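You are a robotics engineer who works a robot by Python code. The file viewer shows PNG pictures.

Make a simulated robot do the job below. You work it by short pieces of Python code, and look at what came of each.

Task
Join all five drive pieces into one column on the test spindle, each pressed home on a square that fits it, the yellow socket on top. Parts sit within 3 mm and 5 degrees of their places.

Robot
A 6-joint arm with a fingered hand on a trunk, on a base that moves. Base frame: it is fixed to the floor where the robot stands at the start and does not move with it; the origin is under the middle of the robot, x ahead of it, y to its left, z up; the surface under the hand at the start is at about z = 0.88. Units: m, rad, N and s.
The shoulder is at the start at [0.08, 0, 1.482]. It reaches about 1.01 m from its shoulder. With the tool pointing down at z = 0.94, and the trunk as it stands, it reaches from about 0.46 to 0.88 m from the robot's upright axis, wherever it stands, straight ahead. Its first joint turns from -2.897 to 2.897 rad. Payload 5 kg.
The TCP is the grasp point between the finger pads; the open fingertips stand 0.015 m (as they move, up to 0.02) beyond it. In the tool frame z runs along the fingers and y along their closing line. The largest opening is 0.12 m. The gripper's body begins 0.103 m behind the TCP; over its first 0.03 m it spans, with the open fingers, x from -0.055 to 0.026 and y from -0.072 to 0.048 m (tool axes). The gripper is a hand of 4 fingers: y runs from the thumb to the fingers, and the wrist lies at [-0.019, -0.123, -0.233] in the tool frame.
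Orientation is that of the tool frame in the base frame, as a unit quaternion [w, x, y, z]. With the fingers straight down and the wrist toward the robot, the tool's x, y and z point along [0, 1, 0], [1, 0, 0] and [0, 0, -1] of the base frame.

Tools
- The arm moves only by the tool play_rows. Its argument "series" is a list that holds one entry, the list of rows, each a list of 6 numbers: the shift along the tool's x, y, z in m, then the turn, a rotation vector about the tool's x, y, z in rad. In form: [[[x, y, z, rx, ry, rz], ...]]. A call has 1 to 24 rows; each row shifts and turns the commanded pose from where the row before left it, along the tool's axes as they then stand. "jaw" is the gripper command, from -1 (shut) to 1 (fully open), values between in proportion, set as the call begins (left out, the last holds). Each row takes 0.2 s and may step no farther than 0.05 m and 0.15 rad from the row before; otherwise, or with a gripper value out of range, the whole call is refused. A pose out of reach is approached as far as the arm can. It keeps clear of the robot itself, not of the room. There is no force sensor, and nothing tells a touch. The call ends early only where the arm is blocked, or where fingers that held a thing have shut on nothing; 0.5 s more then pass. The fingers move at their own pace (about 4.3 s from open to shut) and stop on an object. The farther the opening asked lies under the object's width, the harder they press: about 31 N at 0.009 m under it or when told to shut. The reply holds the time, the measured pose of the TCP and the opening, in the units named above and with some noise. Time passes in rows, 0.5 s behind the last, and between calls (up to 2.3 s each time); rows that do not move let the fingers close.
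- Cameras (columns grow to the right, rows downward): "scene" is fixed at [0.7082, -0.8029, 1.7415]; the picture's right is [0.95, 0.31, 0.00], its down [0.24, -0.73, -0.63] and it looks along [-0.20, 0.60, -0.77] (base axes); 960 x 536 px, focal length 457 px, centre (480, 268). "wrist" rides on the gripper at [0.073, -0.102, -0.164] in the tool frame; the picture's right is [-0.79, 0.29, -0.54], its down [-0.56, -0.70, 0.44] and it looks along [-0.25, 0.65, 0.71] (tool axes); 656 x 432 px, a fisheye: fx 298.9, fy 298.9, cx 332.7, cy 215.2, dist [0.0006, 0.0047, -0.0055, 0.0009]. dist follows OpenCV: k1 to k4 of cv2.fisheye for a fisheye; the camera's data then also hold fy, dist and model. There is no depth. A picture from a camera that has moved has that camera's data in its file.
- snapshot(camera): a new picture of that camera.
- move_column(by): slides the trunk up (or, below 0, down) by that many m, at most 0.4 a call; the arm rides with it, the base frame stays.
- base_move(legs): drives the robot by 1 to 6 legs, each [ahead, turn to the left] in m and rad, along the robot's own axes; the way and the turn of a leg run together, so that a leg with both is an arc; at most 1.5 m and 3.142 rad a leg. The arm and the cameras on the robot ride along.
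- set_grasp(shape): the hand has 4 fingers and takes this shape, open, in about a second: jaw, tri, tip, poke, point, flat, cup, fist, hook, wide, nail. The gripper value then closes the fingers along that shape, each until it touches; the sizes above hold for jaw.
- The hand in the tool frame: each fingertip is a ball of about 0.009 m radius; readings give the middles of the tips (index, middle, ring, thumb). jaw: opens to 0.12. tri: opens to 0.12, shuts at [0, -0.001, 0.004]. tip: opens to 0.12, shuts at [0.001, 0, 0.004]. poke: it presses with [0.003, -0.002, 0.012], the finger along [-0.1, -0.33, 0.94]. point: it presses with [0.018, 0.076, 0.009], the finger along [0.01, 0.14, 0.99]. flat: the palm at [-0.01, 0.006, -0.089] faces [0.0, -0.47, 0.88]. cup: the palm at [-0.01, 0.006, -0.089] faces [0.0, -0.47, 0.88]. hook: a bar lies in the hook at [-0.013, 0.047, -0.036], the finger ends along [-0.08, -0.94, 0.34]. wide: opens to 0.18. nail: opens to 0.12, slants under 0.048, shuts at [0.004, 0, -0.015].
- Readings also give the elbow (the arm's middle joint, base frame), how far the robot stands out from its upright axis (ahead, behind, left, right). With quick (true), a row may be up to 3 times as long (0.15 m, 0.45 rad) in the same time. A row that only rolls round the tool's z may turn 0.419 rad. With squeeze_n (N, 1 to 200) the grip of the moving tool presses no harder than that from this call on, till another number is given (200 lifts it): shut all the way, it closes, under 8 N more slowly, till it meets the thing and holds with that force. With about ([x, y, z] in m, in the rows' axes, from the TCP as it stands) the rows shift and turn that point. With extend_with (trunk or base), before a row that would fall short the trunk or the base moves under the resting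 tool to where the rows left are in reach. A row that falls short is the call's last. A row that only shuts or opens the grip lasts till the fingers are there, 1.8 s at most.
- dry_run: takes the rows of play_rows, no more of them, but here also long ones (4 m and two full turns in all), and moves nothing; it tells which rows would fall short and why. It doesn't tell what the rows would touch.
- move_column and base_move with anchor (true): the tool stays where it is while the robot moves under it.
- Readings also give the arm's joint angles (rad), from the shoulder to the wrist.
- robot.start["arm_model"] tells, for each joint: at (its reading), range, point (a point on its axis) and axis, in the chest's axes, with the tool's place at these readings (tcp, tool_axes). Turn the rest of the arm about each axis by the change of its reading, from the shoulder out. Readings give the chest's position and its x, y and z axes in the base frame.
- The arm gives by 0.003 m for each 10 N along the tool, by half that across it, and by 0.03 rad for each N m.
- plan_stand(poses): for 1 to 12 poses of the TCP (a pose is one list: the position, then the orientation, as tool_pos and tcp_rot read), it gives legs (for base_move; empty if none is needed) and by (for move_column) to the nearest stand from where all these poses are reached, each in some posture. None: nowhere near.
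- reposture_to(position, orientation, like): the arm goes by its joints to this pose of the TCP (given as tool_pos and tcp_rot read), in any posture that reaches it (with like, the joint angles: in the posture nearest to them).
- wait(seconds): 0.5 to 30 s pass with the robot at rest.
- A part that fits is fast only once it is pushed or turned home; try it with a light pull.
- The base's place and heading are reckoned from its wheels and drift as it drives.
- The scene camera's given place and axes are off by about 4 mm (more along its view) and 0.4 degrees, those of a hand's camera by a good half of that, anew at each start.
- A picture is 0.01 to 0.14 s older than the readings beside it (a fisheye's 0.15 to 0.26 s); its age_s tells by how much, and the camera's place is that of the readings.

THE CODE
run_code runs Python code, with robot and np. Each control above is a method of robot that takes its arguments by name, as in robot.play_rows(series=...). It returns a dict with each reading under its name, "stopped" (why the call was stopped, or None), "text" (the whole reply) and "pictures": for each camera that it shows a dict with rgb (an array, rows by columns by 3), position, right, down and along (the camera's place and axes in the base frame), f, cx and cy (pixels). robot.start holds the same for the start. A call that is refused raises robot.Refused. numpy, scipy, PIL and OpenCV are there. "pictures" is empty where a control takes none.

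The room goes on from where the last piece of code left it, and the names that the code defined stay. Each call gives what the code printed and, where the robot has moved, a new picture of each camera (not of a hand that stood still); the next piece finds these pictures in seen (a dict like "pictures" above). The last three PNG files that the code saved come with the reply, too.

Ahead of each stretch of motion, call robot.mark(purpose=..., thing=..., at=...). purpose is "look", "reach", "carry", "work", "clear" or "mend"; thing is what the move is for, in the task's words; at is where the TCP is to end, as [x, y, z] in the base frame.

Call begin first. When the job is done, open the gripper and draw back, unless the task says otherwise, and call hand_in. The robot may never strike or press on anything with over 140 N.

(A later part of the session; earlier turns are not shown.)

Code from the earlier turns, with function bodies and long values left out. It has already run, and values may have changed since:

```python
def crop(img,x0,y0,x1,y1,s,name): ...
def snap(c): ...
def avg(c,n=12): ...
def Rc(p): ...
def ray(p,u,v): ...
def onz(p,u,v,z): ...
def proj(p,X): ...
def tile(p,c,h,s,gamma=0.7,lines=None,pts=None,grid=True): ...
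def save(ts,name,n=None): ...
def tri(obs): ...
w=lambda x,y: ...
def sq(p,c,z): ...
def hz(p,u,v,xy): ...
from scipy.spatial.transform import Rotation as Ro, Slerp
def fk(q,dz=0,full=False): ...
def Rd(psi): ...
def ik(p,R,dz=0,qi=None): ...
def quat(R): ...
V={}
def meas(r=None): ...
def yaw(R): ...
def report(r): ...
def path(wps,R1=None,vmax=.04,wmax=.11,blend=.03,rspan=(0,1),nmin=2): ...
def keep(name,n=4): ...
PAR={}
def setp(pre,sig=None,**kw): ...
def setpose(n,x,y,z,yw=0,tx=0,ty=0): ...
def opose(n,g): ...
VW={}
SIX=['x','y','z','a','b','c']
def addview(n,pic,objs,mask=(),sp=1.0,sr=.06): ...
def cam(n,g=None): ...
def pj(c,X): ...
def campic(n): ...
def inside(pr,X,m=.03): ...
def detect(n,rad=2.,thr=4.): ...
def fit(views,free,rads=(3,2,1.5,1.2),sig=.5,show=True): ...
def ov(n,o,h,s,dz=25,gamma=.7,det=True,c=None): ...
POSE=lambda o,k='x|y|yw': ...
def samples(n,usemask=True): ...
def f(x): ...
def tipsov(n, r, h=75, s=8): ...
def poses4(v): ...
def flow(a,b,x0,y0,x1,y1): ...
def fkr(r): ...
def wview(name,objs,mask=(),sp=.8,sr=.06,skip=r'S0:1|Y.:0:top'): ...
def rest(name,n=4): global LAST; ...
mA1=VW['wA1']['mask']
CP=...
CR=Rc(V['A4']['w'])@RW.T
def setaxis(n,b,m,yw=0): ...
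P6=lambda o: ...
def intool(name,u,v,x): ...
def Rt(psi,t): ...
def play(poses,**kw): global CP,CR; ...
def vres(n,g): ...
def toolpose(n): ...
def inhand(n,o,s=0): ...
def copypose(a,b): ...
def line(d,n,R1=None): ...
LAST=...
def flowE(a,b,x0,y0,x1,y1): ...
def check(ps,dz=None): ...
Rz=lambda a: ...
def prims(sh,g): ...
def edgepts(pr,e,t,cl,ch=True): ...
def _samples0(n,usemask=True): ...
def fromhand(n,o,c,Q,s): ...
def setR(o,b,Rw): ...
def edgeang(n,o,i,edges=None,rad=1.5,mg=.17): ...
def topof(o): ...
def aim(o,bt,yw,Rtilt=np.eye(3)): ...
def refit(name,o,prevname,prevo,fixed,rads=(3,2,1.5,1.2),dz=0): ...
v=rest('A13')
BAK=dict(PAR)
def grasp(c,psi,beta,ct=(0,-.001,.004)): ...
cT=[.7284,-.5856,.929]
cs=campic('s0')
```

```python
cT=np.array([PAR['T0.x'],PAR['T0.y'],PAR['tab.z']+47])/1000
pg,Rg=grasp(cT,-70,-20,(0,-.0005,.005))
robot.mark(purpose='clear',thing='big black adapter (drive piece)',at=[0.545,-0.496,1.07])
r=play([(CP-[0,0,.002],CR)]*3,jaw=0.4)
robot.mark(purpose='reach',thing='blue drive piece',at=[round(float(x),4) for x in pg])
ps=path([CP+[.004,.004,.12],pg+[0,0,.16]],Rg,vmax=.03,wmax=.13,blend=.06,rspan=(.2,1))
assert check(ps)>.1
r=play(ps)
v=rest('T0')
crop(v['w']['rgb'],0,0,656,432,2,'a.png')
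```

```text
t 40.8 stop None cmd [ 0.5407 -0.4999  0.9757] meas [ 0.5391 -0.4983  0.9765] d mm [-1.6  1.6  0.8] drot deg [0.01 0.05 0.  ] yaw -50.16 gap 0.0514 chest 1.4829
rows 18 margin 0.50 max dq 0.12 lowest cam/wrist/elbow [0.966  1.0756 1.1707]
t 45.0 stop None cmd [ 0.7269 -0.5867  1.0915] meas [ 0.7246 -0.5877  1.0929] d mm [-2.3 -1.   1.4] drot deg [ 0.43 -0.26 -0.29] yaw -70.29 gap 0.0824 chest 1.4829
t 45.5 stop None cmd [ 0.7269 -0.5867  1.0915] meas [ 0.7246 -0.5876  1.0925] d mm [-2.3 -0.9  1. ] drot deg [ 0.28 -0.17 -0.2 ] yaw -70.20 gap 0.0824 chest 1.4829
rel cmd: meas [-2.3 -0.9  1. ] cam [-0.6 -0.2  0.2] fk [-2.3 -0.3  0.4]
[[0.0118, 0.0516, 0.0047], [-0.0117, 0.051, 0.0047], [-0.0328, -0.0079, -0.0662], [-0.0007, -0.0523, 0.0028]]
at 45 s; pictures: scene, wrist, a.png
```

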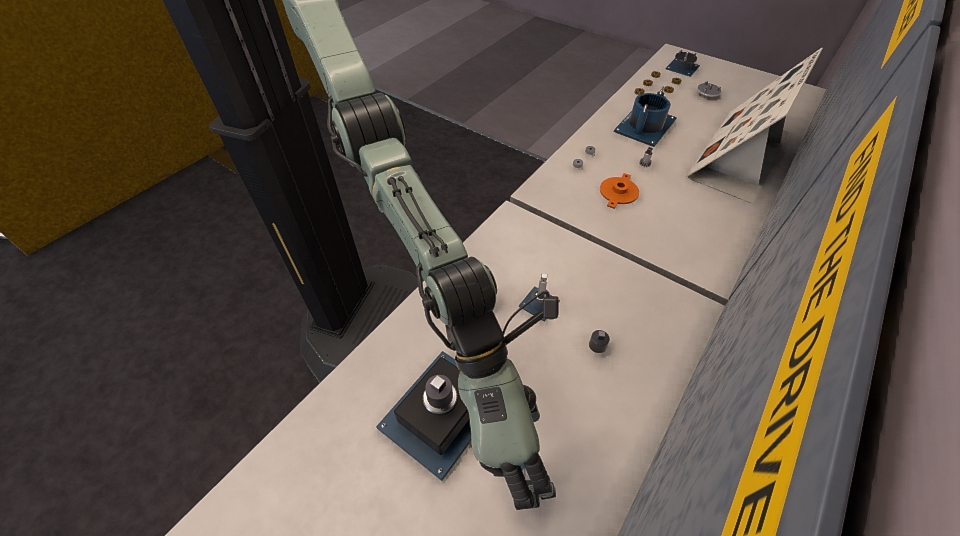

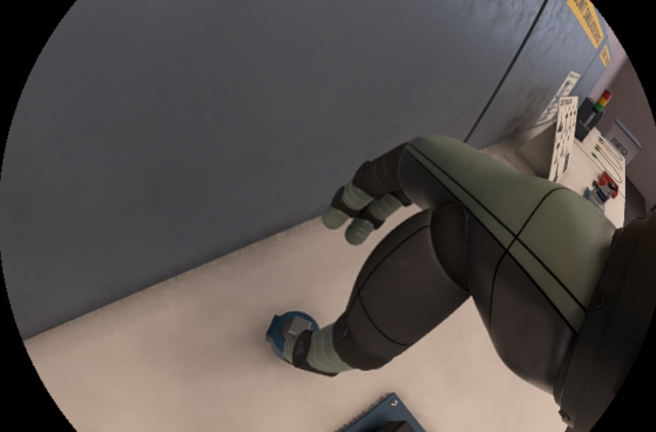

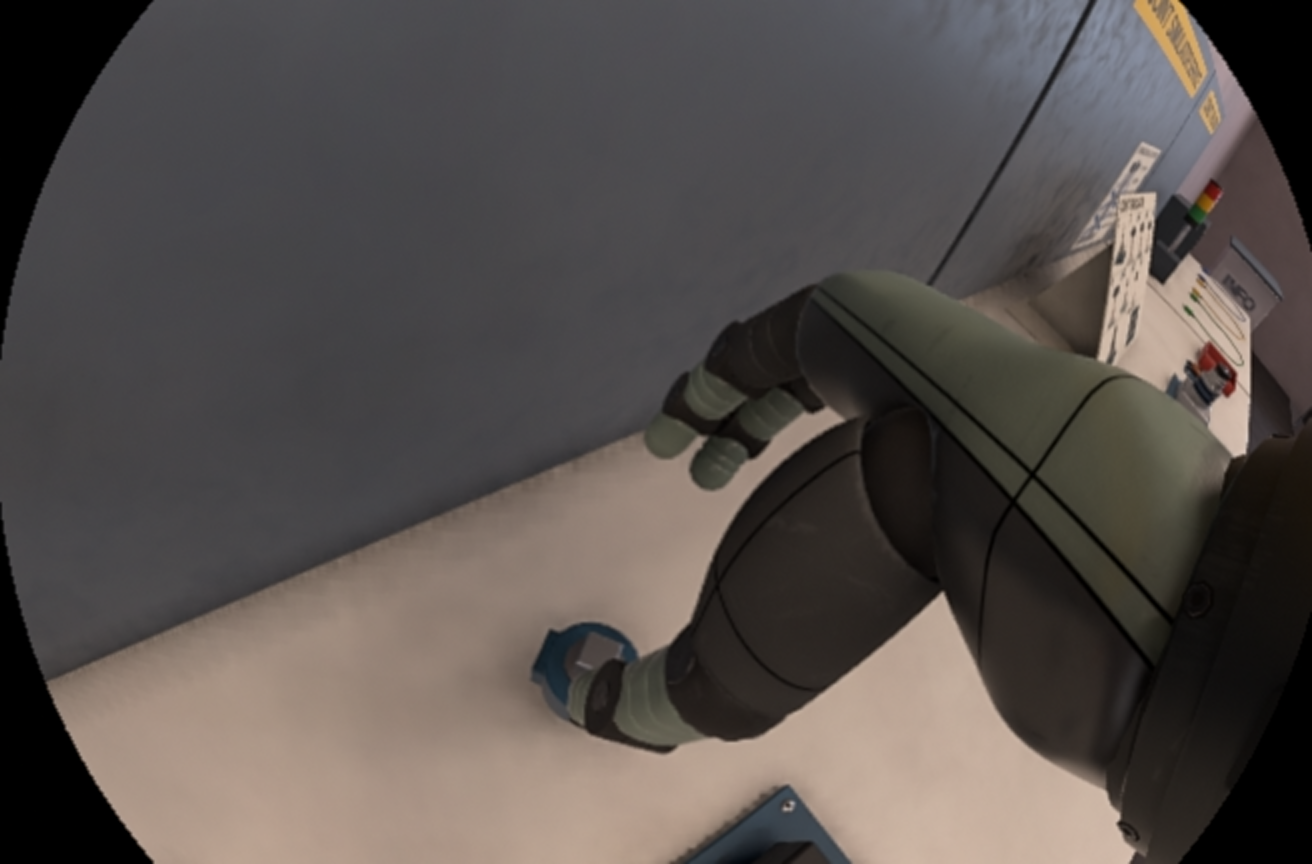

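```python
mOpen=[[(281,350),(288,330),(333,317),(346,285),(358,258),(400,205),(656,100),(656,432),(540,400),(503,368),(480,330),(463,302),(408,349),(378,371),(335,379),(290,368)]]
wview('T0',['T0','S0'],mOpen)
fit(['wT0'],[r'vwT0\..'],rads=(3,2,1.5,1.2))
setpose('Af',PAR['S0.x'],PAR['S0.y'],PAR['S.h'],PAR['S0.yw'])
addview('sT0',V['T0']['s'],['Af','S0'],[[(455,340),(520,340),(520,480),(465,440),(456,395)]]); VW['sT0']['skip']='S0:[01]|Af:1:t[23]'
fit(['sT0'],[POSE('Af')],rads=(1.5,1.2)); edgeang('sT0','Af',1); print(PAR['S0.x'],PAR['S0.y'])
save([ov('wT0','T0',35,10,dz=60),ov('sT0','Af',25,14)],'a.png')
```

```text
{'wT0': (164, 0.11)}
  vwT0 x=-1.60(0.34) y=-1.08(0.34) z=0.43(0.42) a=-0.03(0.05) b=0.07(0.05) c=-0.02(0.05)
{'sT0': (167, 0.11)}
  Af x=536.49(0.13) y=-500.46(0.13) yw=-17.36(1.92)
   sT0 Af t0 -17.6 off -0.08 con 134 res 0.07 L 7
   sT0 Af t1 -18.6 off -0.12 con 142 res 0.15 L 7
   sT0 Af t2 -17.6 off 1.26 con 173 res 0.08 L 7
   sT0 Af t3 -17.2 off 0.42 con 205 res 0.04 L 7
   sT0 Af b2 -13.1 off -0.78 con 16 res 0.67 L 7
   sT0 Af b3 -14.3 off -0.17 con 54 res 0.22 L 7
536.4663731264882 -500.6865143372775
at 45 s; pictures: a.png
```

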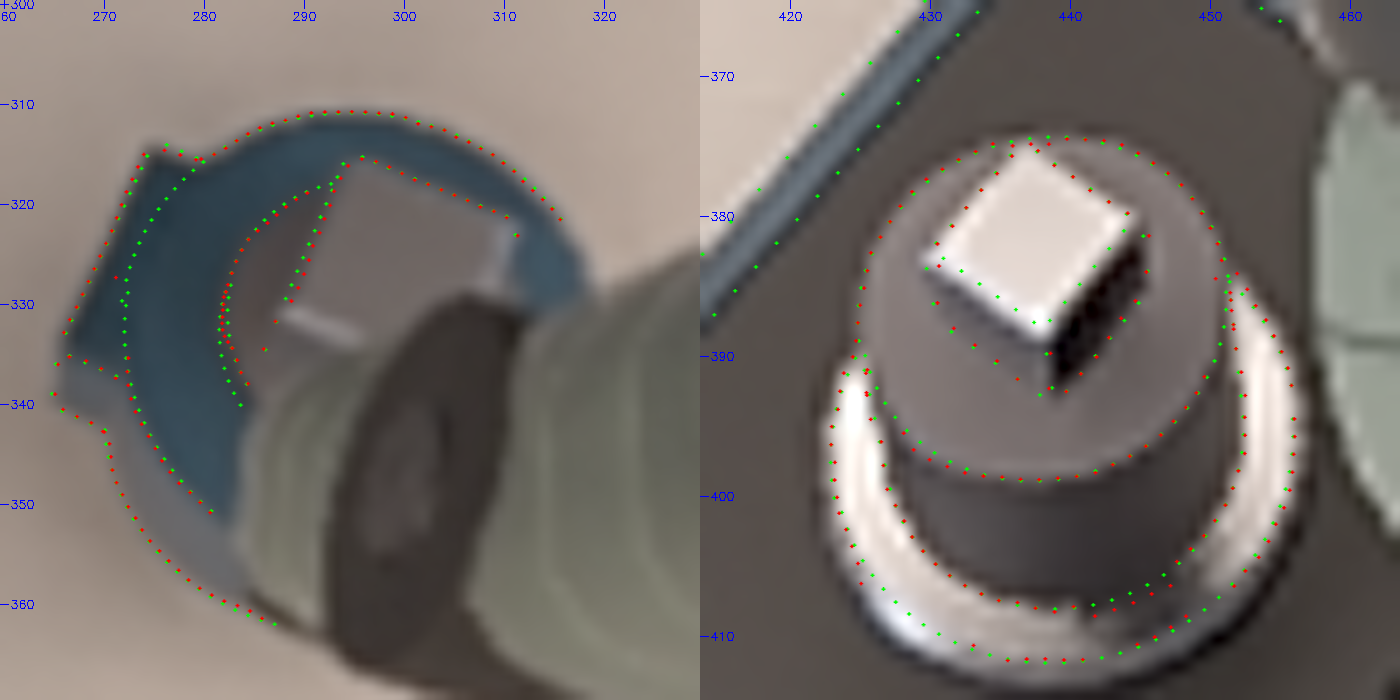

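```python
def column(by):
    global CP,LAST
    z0=LAST['chest position'][2]; LAST=robot.move_column(by=by); CP=CP+[0,0,by]; report(LAST); return LAST
r=column(-.15); print(r['text'])
if not r['stopped']:
    r=play(line(pg+[.0015,.001,0]-CP,2),jaw=.25)
v=rest('T1')
wview('T1',['T0','S0'],mA1,sp=1.5)
fit(['wT1'],[r'vwT1\..'],rads=(4,3,2,1.5,1.2)); print(inhand('wT1','T0',47))
save([ov('wT1','T0',60,6,dz=50),tile(v['s'],(530,480),40,9)],'a.png')
```

```text
t 47.8 stop None cmd [ 0.7269 -0.5867  0.9415] meas [ 0.725  -0.5865  0.943 ] d mm [-1.9  0.2  1.5] drot deg [ 0.28 -0.17 -0.2 ] yaw -70.20 gap 0.0824 chest 1.3327
time: 47.8
tool_pos: [0.725, -0.5865, 0.943]
tcp_rot: [-0.032, 0.97, 0.169, 0.173]
finger_gap: 0.0824
shape: tri
fingertips: [[0.0118, 0.0516, 0.0047], [-0.0117, 0.051, 0.0047], [-0.0328, -0.0079, -0.0662], [-0.0007, -0.0523, 0.0028]]
joint angles: [0.78, 1.075, 0.0, 0.559, -0.012, -0.911, 0.569]
elbow: [0.3476, -0.2626, 1.1772]
trunk travel left (down, up): [-0.612, 0.228]
robot x, y, heading: [-0.0002, 0.0027, 0.0]
stands out: [0.768, 0.296, 0.338, 0.68]
chest position: [-0.0012, 0.0008, 1.3327]
chest axes: [[1.0, 0.0, 0.0002], [0.0, 1.0, 0.0], [-0.0002, 0.0, 1.0]]
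t 48.7 stop None cmd [ 0.7284 -0.5857  0.9315] meas [ 0.7277 -0.5844  0.9311] d mm [-0.7  1.3 -0.4] drot deg [ 0.28 -0.17 -0.2 ] yaw -70.20 gap 0.0745 chest 1.3327
t 49.2 stop None cmd [ 0.7284 -0.5857  0.9315] meas [ 0.7276 -0.5847  0.9313] d mm [-0.8  1.  -0.2] drot deg [ 0.28 -0.17 -0.2 ] yaw -70.20 gap 0.0743 chest 1.3326
rel cmd: meas [-0.8  1.  -0.2] cam [-1.5 -0.1  0.9] fk [-2.5  0.7 -1.1]
[[0.0107, 0.0454, 0.0048], [-0.0112, 0.0466, 0.0046], [-0.033, -0.0082, -0.0646], [-0.0006, -0.0471, 0.0029]]
{'wT1': (302, 0.21)}
  vwT1 x=-1.87(0.17) y=-1.17(0.20) z=0.91(0.22) a=0.01(0.05) b=0.05(0.05) c=-0.03(0.05)
(array([ 0.2283, -0.4611,  6.0363]), array([[ 0.9379,  0.0186,  0.3465],
       [ 0.0203, -0.9998, -0.0012],
       [ 0.3464,  0.0081, -0.938 ]]))
at 49 s; pictures: scene, wrist, a.png
```

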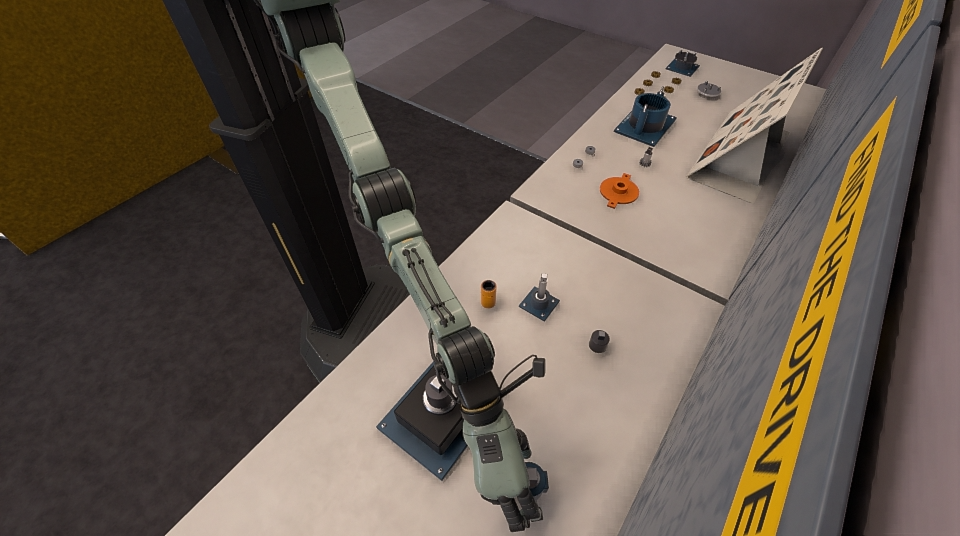

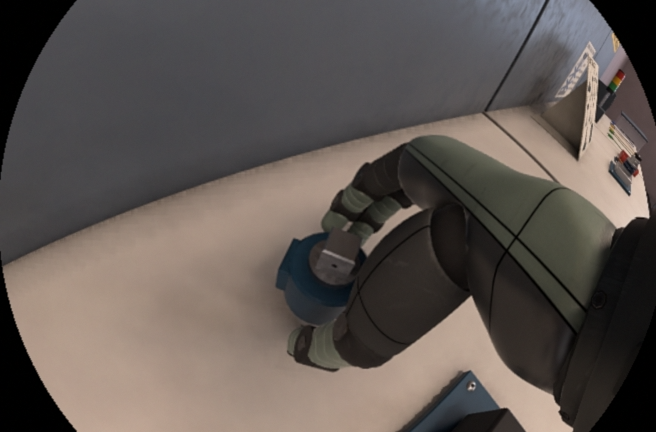

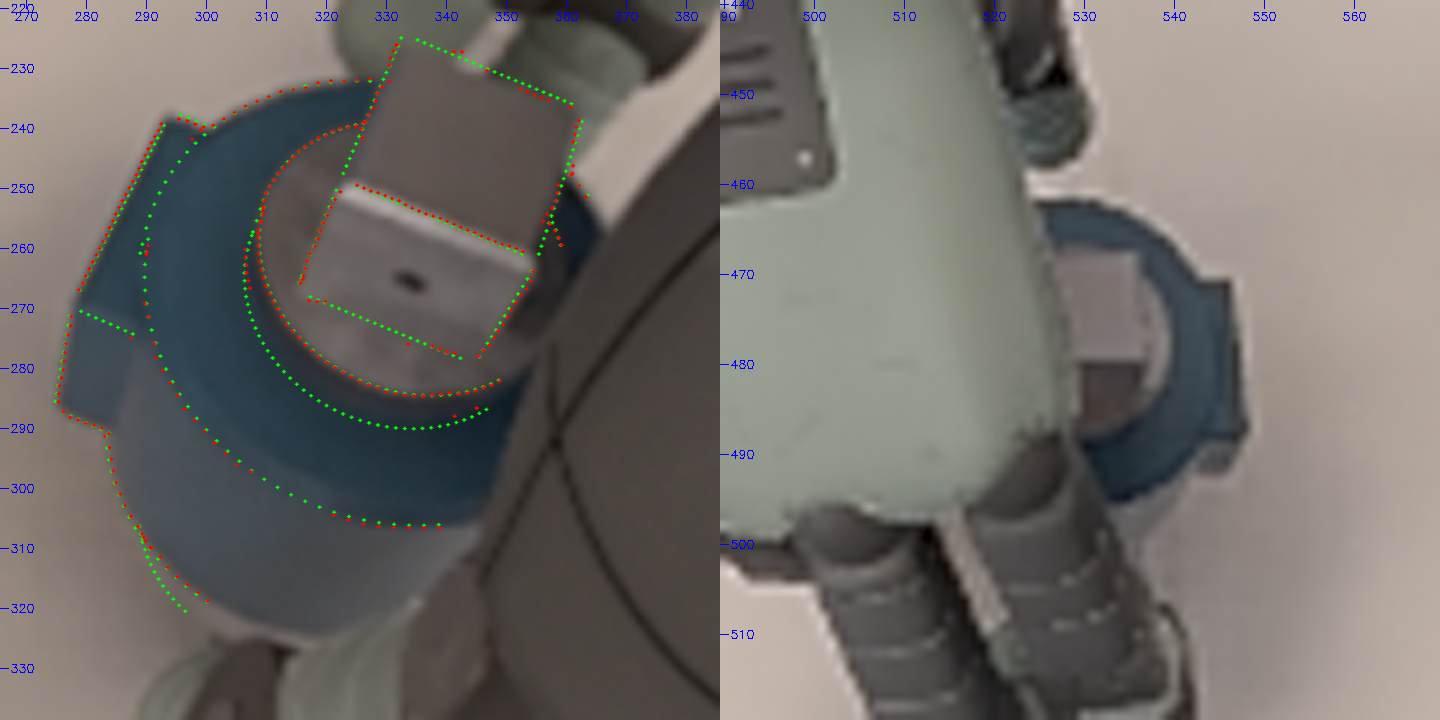

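```python
r=play([(CP,CR)],jaw=-1,squeeze_n=14); print(r['fingertips'])
v=rest('T2')
mT=[[(290,325),(296,305),(312,299),(344,299),(352,275),(364,252),(400,205),(656,100),(656,432),(560,405),(508,370),(490,338),(463,302),(408,345),(378,368),(335,376),(300,345)]]
wview('T2',['T1','S0'],mT,sp=.3); copypose('T0','T1')
for k in SIX: PAR['vwT2.'+k]=PAR['vwT1.'+k]
fit(['wT2'],[POSE('T1','x|y|yw|tx|ty')]); print(inhand('wT2','T1',47))
robot.mark(purpose='carry',thing='blue drive piece onto the big adapter',at=[0.535,-0.501,1.044])
r=play(line([0,0,.009],3))
v=rest('T3'); print(flowE(V['T2']['w'],v['w'],272,225,350,298))
c_h,Q_h=inhand('wT2','T1'); wview('T3',['T2','S0'],mT); fromhand('wT3','T2',c_h,Q_h,0)
fit(['wT3'],[P6('T2')]); print(inhand('wT3','T2',47))
save([ov('wT2','T1',60,6,dz=50),ov('wT3','T2',60,6,dz=50)],'a.png')
```

```text
t 51.1 stop None cmd [ 0.7284 -0.5857  0.9315] meas [ 0.7276 -0.5848  0.9308] d mm [-0.8  0.9 -0.7] drot deg [ 0.39 -0.16 -0.18] yaw -70.18 gap 0.0476 chest 1.3326
[[0.0111, 0.0317, 0.0039], [-0.0109, 0.0327, 0.004], [-0.033, -0.0083, -0.0716], [0.0003, -0.0335, 0.003]]
t 51.6 stop None cmd [ 0.7284 -0.5857  0.9315] meas [ 0.7276 -0.5848  0.9308] d mm [-0.8  0.9 -0.7] drot deg [ 0.39 -0.16 -0.18] yaw -70.18 gap 0.0476 chest 1.3326
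rel cmd: meas [-0.8  0.9 -0.7] cam [-1.3 -0.1  0.3] fk [-2.2  0.4 -0.5]
[[0.0111, 0.0317, 0.0039], [-0.0109, 0.0327, 0.004], [-0.0341, -0.0069, -0.0755], [0.0003, -0.0335, 0.003]]
{'wT2': (347, 0.2)}
  T1 x=728.92(0.16) y=-586.11(0.16) yw=19.43(0.22) tx=-0.25(0.12) ty=-0.31(0.12)
(array([ 0.4049, -0.0837,  6.1017]), array([[ 0.9394,  0.0038,  0.3429],
       [ 0.0073, -0.9999, -0.0088],
       [ 0.3428,  0.0108, -0.9393]]))
t 53.5 stop None cmd [ 0.7284 -0.5857  0.9405] meas [ 0.7271 -0.5859  0.9428] d mm [-1.3 -0.2  2.3] drot deg [ 0.28 -0.17 -0.2 ] yaw -70.20 gap 0.0468 chest 1.333
t 54.0 stop None cmd [ 0.7284 -0.5857  0.9405] meas [ 0.7268 -0.5853  0.9425] d mm [-1.6  0.4  2. ] drot deg [ 0.28 -0.17 -0.2 ] yaw -70.20 gap 0.0468 chest 1.333
rel cmd: meas [-1.6  0.4  2. ] cam [0.  0.6 1.8] fk [-2.6  0.1  1.6]
[[0.0108, 0.0306, 0.0043], [-0.0116, 0.0315, 0.004], [-0.0324, -0.0046, -0.0779], [0.0013, -0.0356, 0.0024]]
(array([-0.74,  0.84]), 0.61, 0.995)
{'wT3': (313, 0.23)}
  T2 x=730.55(0.23) y=-584.38(0.20) z=8.30(0.34) yw=18.63(0.26) tx=-0.49(0.12) ty=-0.01(0.13)
(array([ 0.5353, -0.8605,  5.9481]), array([[ 0.9375,  0.0173,  0.3477],
       [ 0.0222, -0.9997, -0.0102],
       [ 0.3474,  0.0173, -0.9376]]))
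at 54 s; pictures: scene, wrist, a.png
```

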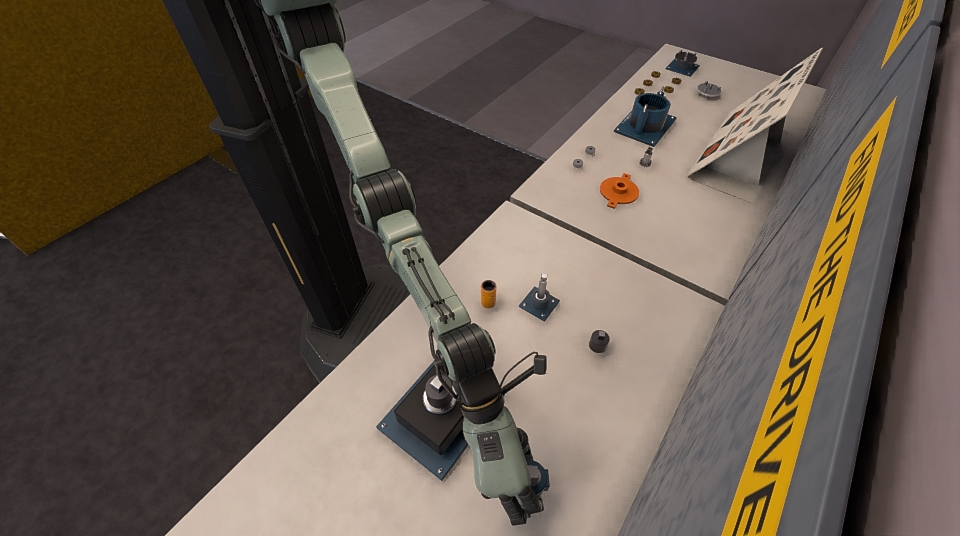

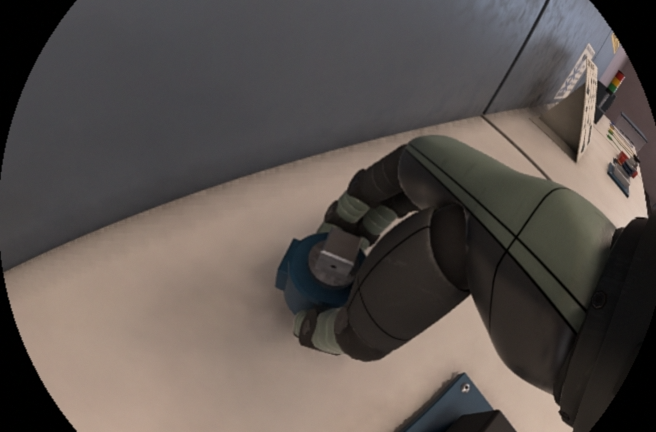

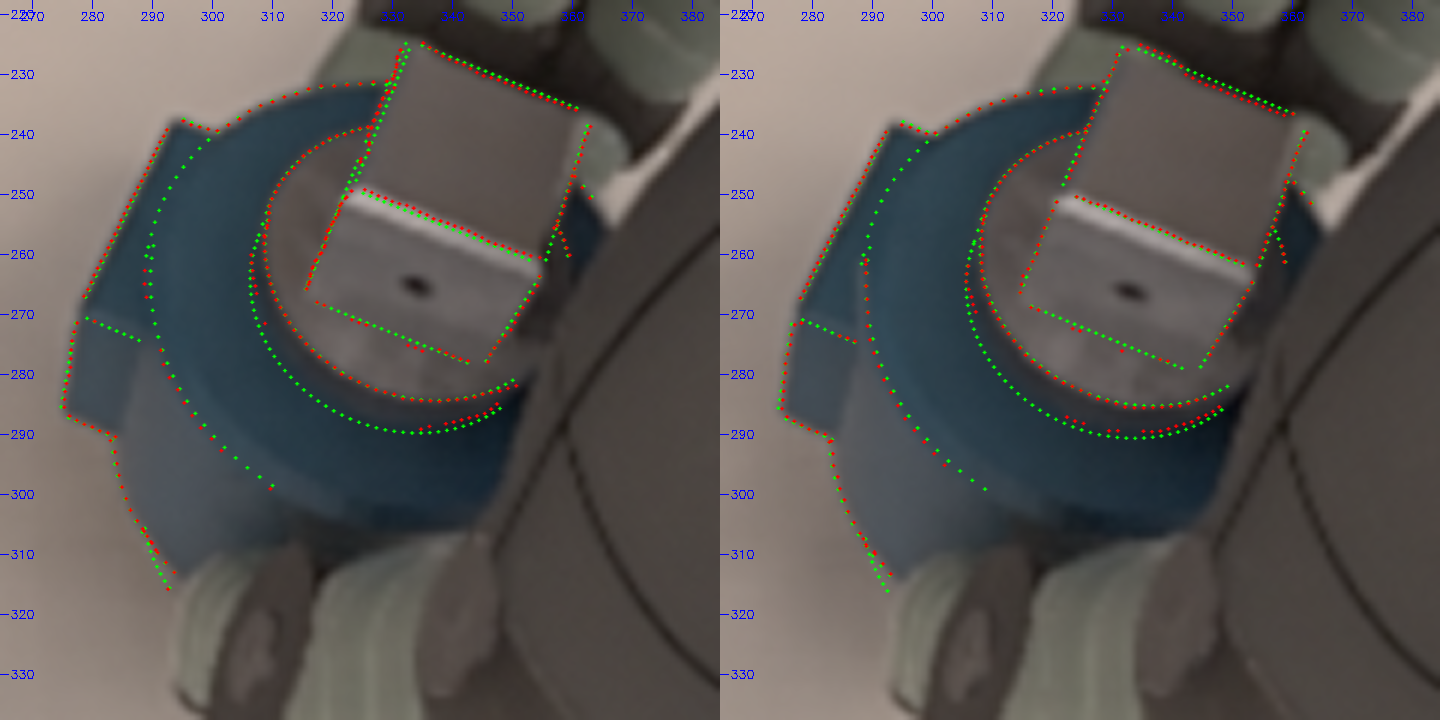

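```python
p1,R1=aim('T2',topof('Af')+[0,0,12],PAR['S0.yw']); print(p1,yaw(R1))
ps=path([(CP[0]-.012,CP[1]+.006,p1[2]+.022),p1+[0.01,-.004,.018],p1],R1,vmax=.017,wmax=.07,blend=.08,rspan=(.2,.92))
assert check(ps)>.05
r=play(ps)
v=rest('T4'); print(flowE(V['T3']['w'],v['w'],300,232,350,298))
c_h,Q_h=inhand('wT3','T2'); wview('T4',['T3','Af','S0'],mT,sp=1.2); fromhand('wT4','T3',c_h,Q_h,0)
addview('sT4',v['s'],['T3','Af','S0'])
save([ov('wT4','T3',90,4,c=(300,290)),ov('sT4','T3',36,10,dz=10)],'a.png')
```

```text
shift mm [-194.06   83.92  135.88] turn deg [  0.47  -0.14 -36.3 ]
[ 0.5338 -0.5006  1.0764] -106.30100365591696
rows 23 margin 0.14 max dq 0.08 lowest cam/wrist/elbow [1.1232 1.1562 1.0452]
t 59.1 stop None cmd [ 0.5338 -0.5006  1.0764] meas [ 0.5326 -0.5011  1.0775] d mm [-1.2 -0.5  1.1] drot deg [ 0.15 -0.4   0.07] yaw -106.23 gap 0.0453 chest 1.333
t 59.6 stop None cmd [ 0.5338 -0.5006  1.0764] meas [ 0.5328 -0.5011  1.0775] d mm [-1.  -0.5  1.1] drot deg [ 0.17 -0.29  0.07] yaw -106.23 gap 0.0445 chest 1.333
rel cmd: meas [-1.  -0.5  1.1] cam [-1.3 -1.1 -1.4] fk [-2.1  0.3  1.5]
[[0.0115, 0.0322, 0.0052], [-0.0108, 0.0322, 0.0045], [-0.0324, -0.0046, -0.0779], [0.0001, -0.0341, 0.0041]]
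(array([ 1.12, -0.2 ]), -0.47, 0.709)
at 60 s; pictures: scene, wrist, a.png
```

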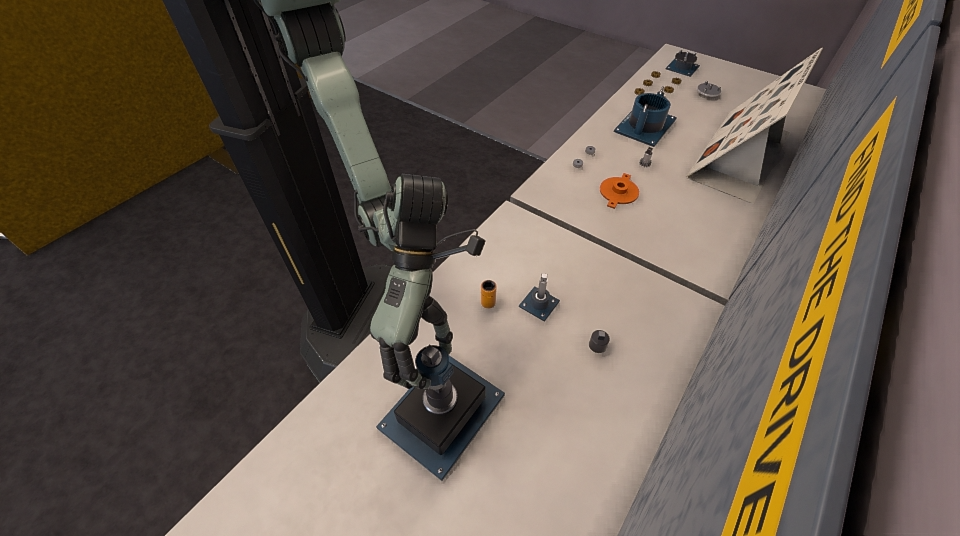

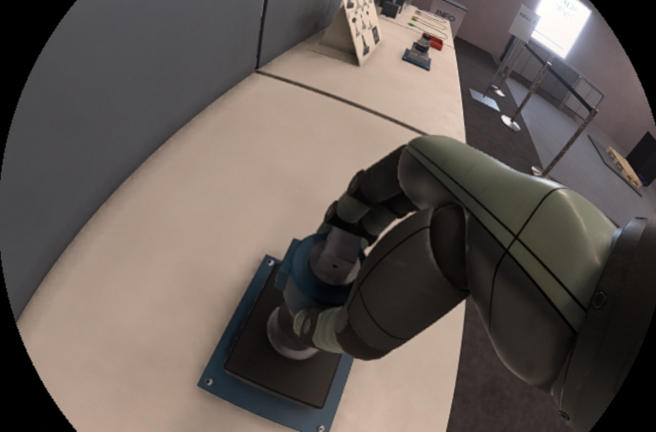

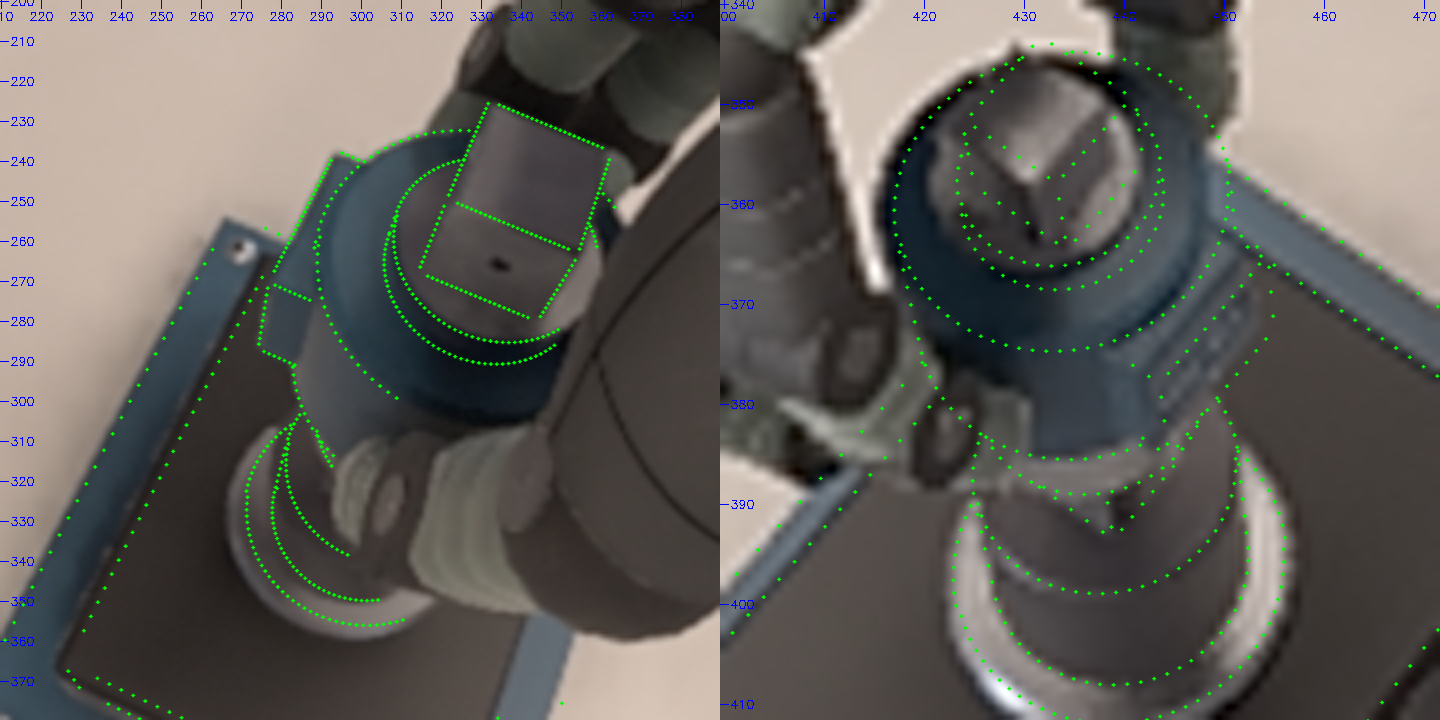

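```python
mT4=[[(290,325),(295,307),(312,303),(344,302),(352,275),(364,252),(400,205),(656,100),(656,432),(463,302),(408,345),(378,364),(345,358),(312,352),(296,343)]]
wview('T4',['T3','Af','S0'],mT4,sp=2.5,sr=.1); PAR['vwT4.x']=-4; PAR['vwT4.y']=-1; fromhand('wT4','T3',c_h,Q_h,0)
addview('sT4',V['T4']['s'],['T3','Af','S0'],[[(400,340),(412,352),(418,370),(425,375),(432,378),(432,388),(420,392),(400,392)],[(437,330),(455,330),(454,355),(447,356),(438,347)]]); VW['sT4']['skip']='S0:[01]|Af:1|T.:2:bot|T.:4'
fit(['wT4','sT4'],[P6('T3'),r'vwT4\..'],rads=(3,2,1.5,1.2))
aim('T3',topof('Af'),PAR['S0.yw'])
save([ov('wT4','T3',80,5,c=(300,290),gamma=.55),ov('sT4','T3',36,11,dz=10,gamma=.55)[:792].repeat(1,0)][:1],'a.png')
save([ov('sT4','T3',36,12,dz=10,gamma=.55)],'b.png'); save([ov('wT4','S0',100,4,c=(280,340),gamma=.55)],'c.png')
```

```text
{'wT4': (486, 0.16), 'sT4': (249, 0.2)}
  vwT4 x=-3.07(0.27) y=-0.73(0.36) z=1.02(0.34) a=-0.05(0.06) b=-0.08(0.04) c=-0.04(0.07)
  T3 x=534.58(0.14) y=-501.82(0.19) z=144.22(0.27) yw=-16.55(0.24) tx=0.17(0.14) ty=-1.18(0.10)
shift mm [  1.91   1.36 -12.03] turn deg [-0.16  1.19 -1.12]
at 60 s; pictures: a.png, b.png, c.png
```

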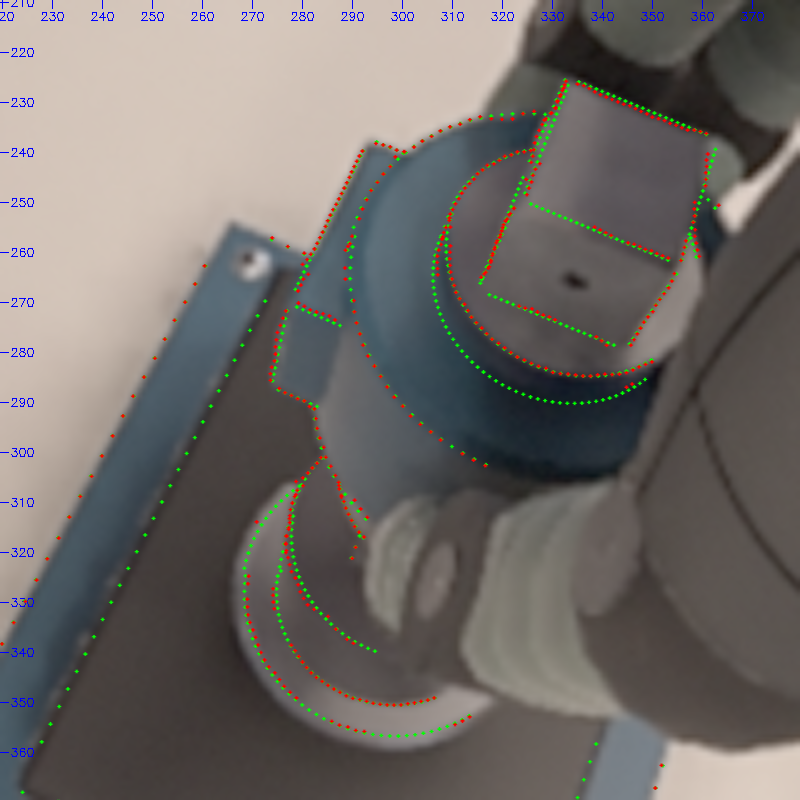

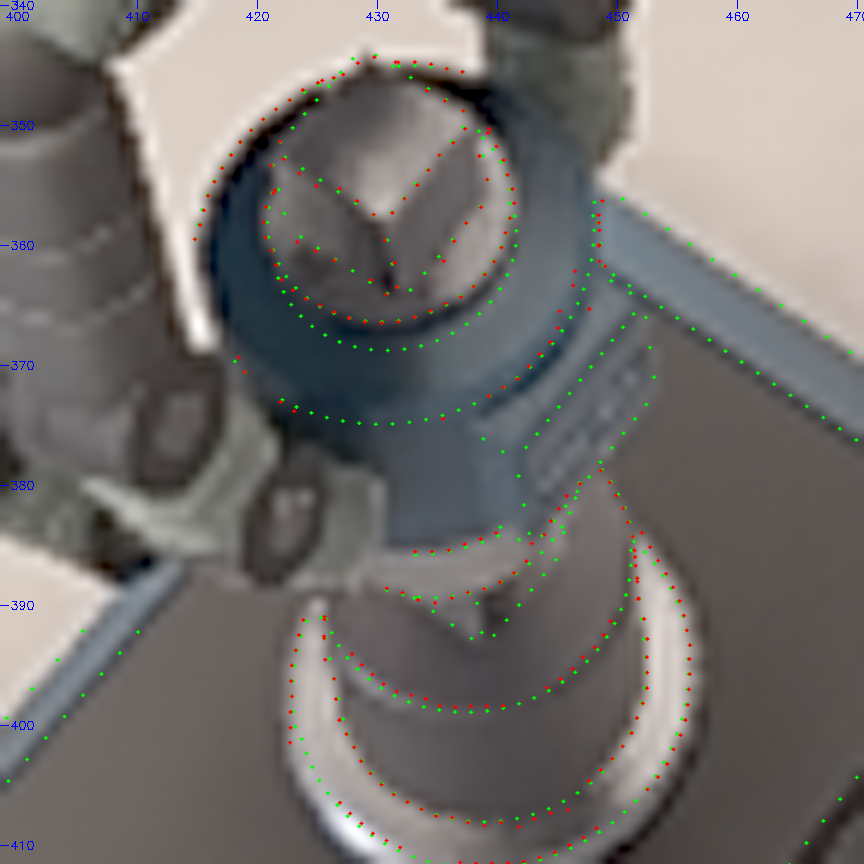

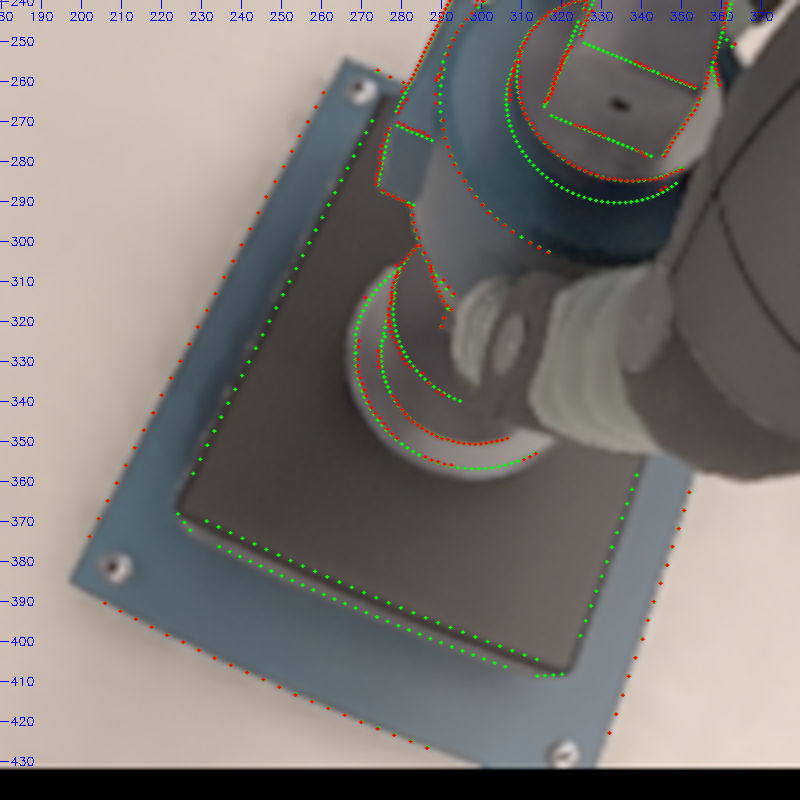

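```python
p1,R1=aim('T3',topof('Af')+[0,0,2],PAR['S0.yw'])
r=play(line(p1-CP,3,R1))
v=rest('T5')
refit('T5','T4','T4','T3',['Af','S0'],rads=(2,1.5,1.2))
aim('T4',topof('Af'),PAR['S0.yw'])
save([ov('wT5','T4',72,5,c=(310,290),gamma=.55),ov('sT5','T4',36,10,dz=10,gamma=.55)],'a.png')
```

```text
shift mm [  1.91   1.36 -10.03] turn deg [-0.16  1.19 -1.12]
t 60.5 stop None cmd [ 0.5368 -0.4991  1.0664] meas [ 0.5352 -0.4982  1.0665] d mm [-1.6  0.9  0.1] drot deg [-0.03 -0.05 -0.32] yaw -107.75 gap 0.0445 chest 1.333
t 61.0 stop None cmd [ 0.5368 -0.4991  1.0664] meas [ 0.535  -0.498   1.0665] d mm [-1.8  1.1  0.1] drot deg [-0.03 -0.05 -0.32] yaw -107.75 gap 0.0445 chest 1.333
rel cmd: meas [-1.8  1.1  0.1] cam [-1.4 -0.4  1.4] fk [-2.7  0.4  0.8]
[[0.0115, 0.0322, 0.0052], [-0.0108, 0.0322, 0.0045], [-0.0324, -0.0046, -0.0779], [0.0001, -0.0341, 0.0041]]
{'sT5': (240, 0.2), 'wT5': (481, 0.15)}
  vwT5 x=-2.54(0.23) y=-0.64(0.28) z=0.77(0.29) a=-0.01(0.05) b=0.05(0.04) c=-0.01(0.05)
  T4 x=536.25(0.14) y=-499.88(0.19) z=134.43(0.24) yw=-18.10(0.22) tx=-0.15(0.13) ty=0.61(0.10)
shift mm [ 0.24 -0.58 -2.25] turn deg [ 0.15 -0.61  0.43]
at 61 s; pictures: scene, wrist, a.png
```

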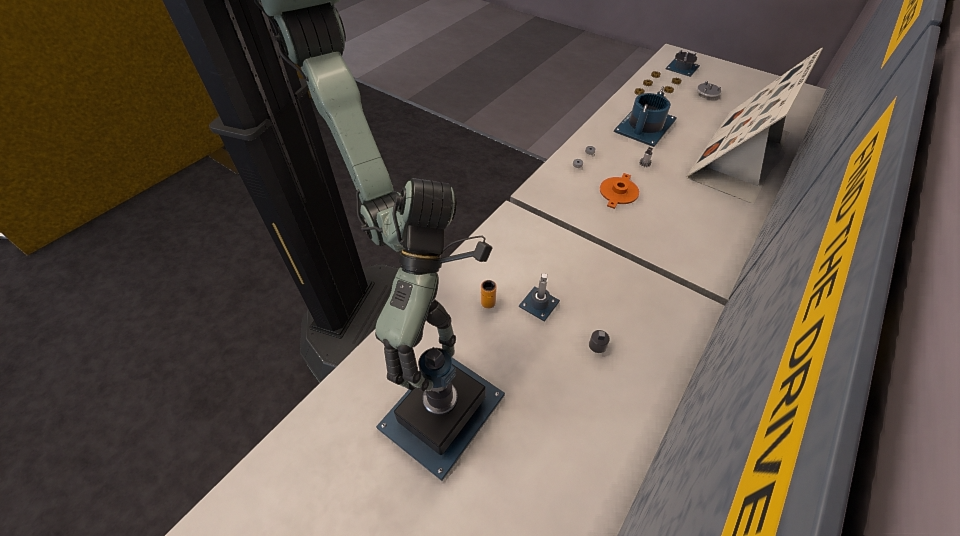

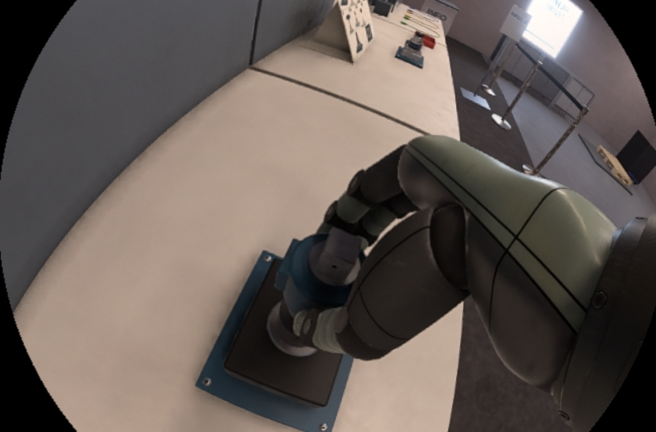

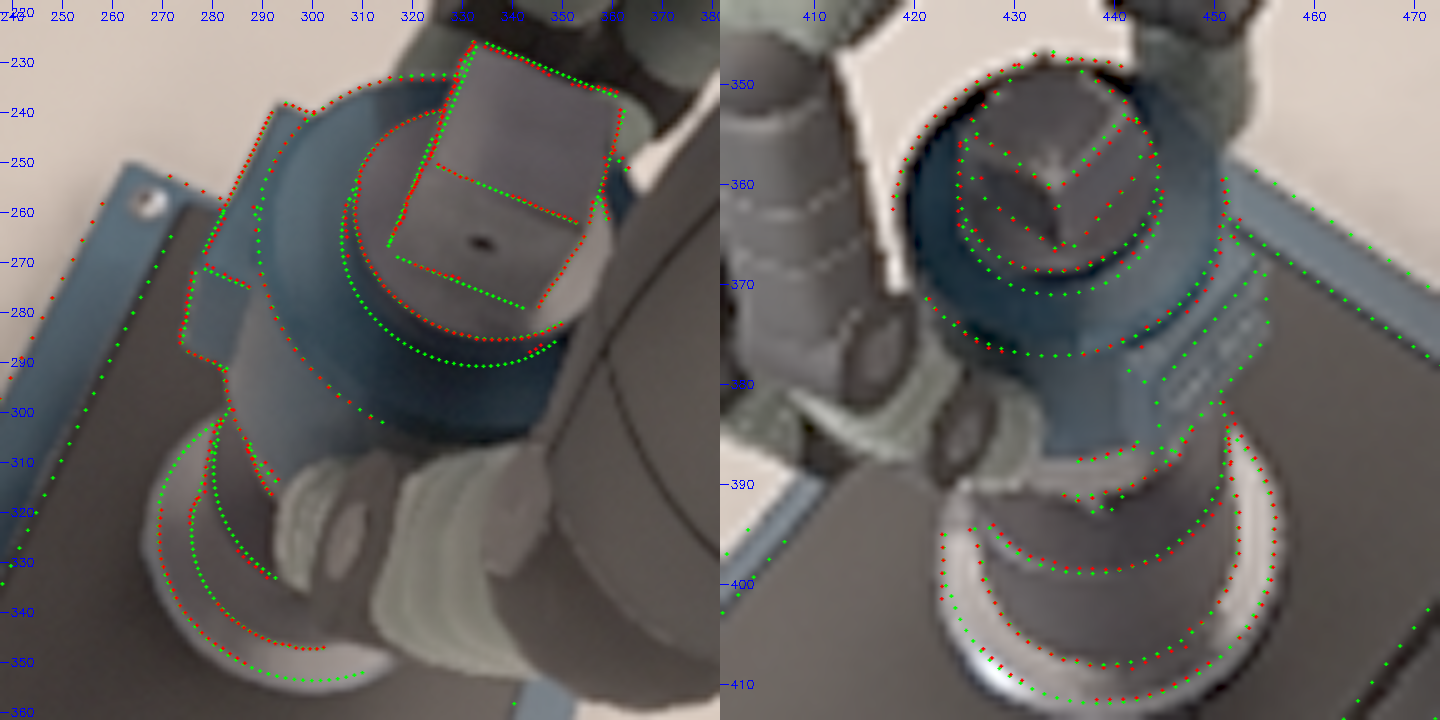

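```python
p1,R1=aim('T4',topof('Af')+[0,0,1],PAR['S0.yw'])
R1=Ro.from_rotvec(.7*Ro.from_matrix(R1@CR.T).as_rotvec()).as_matrix()@CR; p1=CP+(p1-CP)*[.7,.8,1]
robot.mark(purpose='work',thing='blue drive piece: press onto the big adapter',at=[round(float(x),4) for x in p1-[0,0,.0215]])
r=play([(p1,R1)]+[(p1-[0,0,.0015*k],R1) for k in range(1,5)])
v=rest('T6')
refit('T6','T5','T5','T4',['Af','S0'],rads=(3,2,1.5,1.2))
aim('T5',topof('Af'),PAR['S0.yw']); print(flowE(V['T5']['w'],v['w'],300,232,350,298))
save([ov('wT6','T5',72,5,c=(310,290),gamma=.55),ov('sT6','T5',36,10,dz=10,gamma=.55)],'a.png')
```

```text
shift mm [ 0.24 -0.58 -1.25] turn deg [ 0.15 -0.61  0.43]
t 62.2 stop None cmd [ 0.5366 -0.4997  1.0591] meas [ 0.5353 -0.5002  1.0604] d mm [-1.3 -0.5  1.3] drot deg [ 0.08  0.   -0.11] yaw -107.23 gap 0.0451 chest 1.333
t 62.7 stop None cmd [ 0.5366 -0.4997  1.0591] meas [ 0.5353 -0.5002  1.0605] d mm [-1.3 -0.5  1.4] drot deg [ 0.08  0.   -0.11] yaw -107.23 gap 0.0451 chest 1.333
rel cmd: meas [-1.3 -0.5  1.4] cam [-1.5 -0.9  0.5] fk [-2.3  0.1  1.8]
[[0.0115, 0.0322, 0.0052], [-0.0108, 0.0322, 0.0045], [-0.0324, -0.0046, -0.0779], [0.0006, -0.0349, 0.0032]]
{'sT6': (221, 0.2), 'wT6': (494, 0.17)}
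  vwT6 x=-2.36(0.22) y=-0.73(0.27) z=1.07(0.30) a=-0.02(0.05) b=0.02(0.04) c=-0.01(0.05)
  T5 x=536.95(0.14) y=-500.58(0.19) z=127.61(0.24) yw=-18.32(0.23) tx=0.13(0.14) ty=0.23(0.10)
shift mm [-0.46  0.12  4.57] turn deg [-0.13 -0.23  0.64]
(array([-0.3 , -0.64]), 0.37, 0.989)
at 63 s; pictures: scene, wrist, a.png
```

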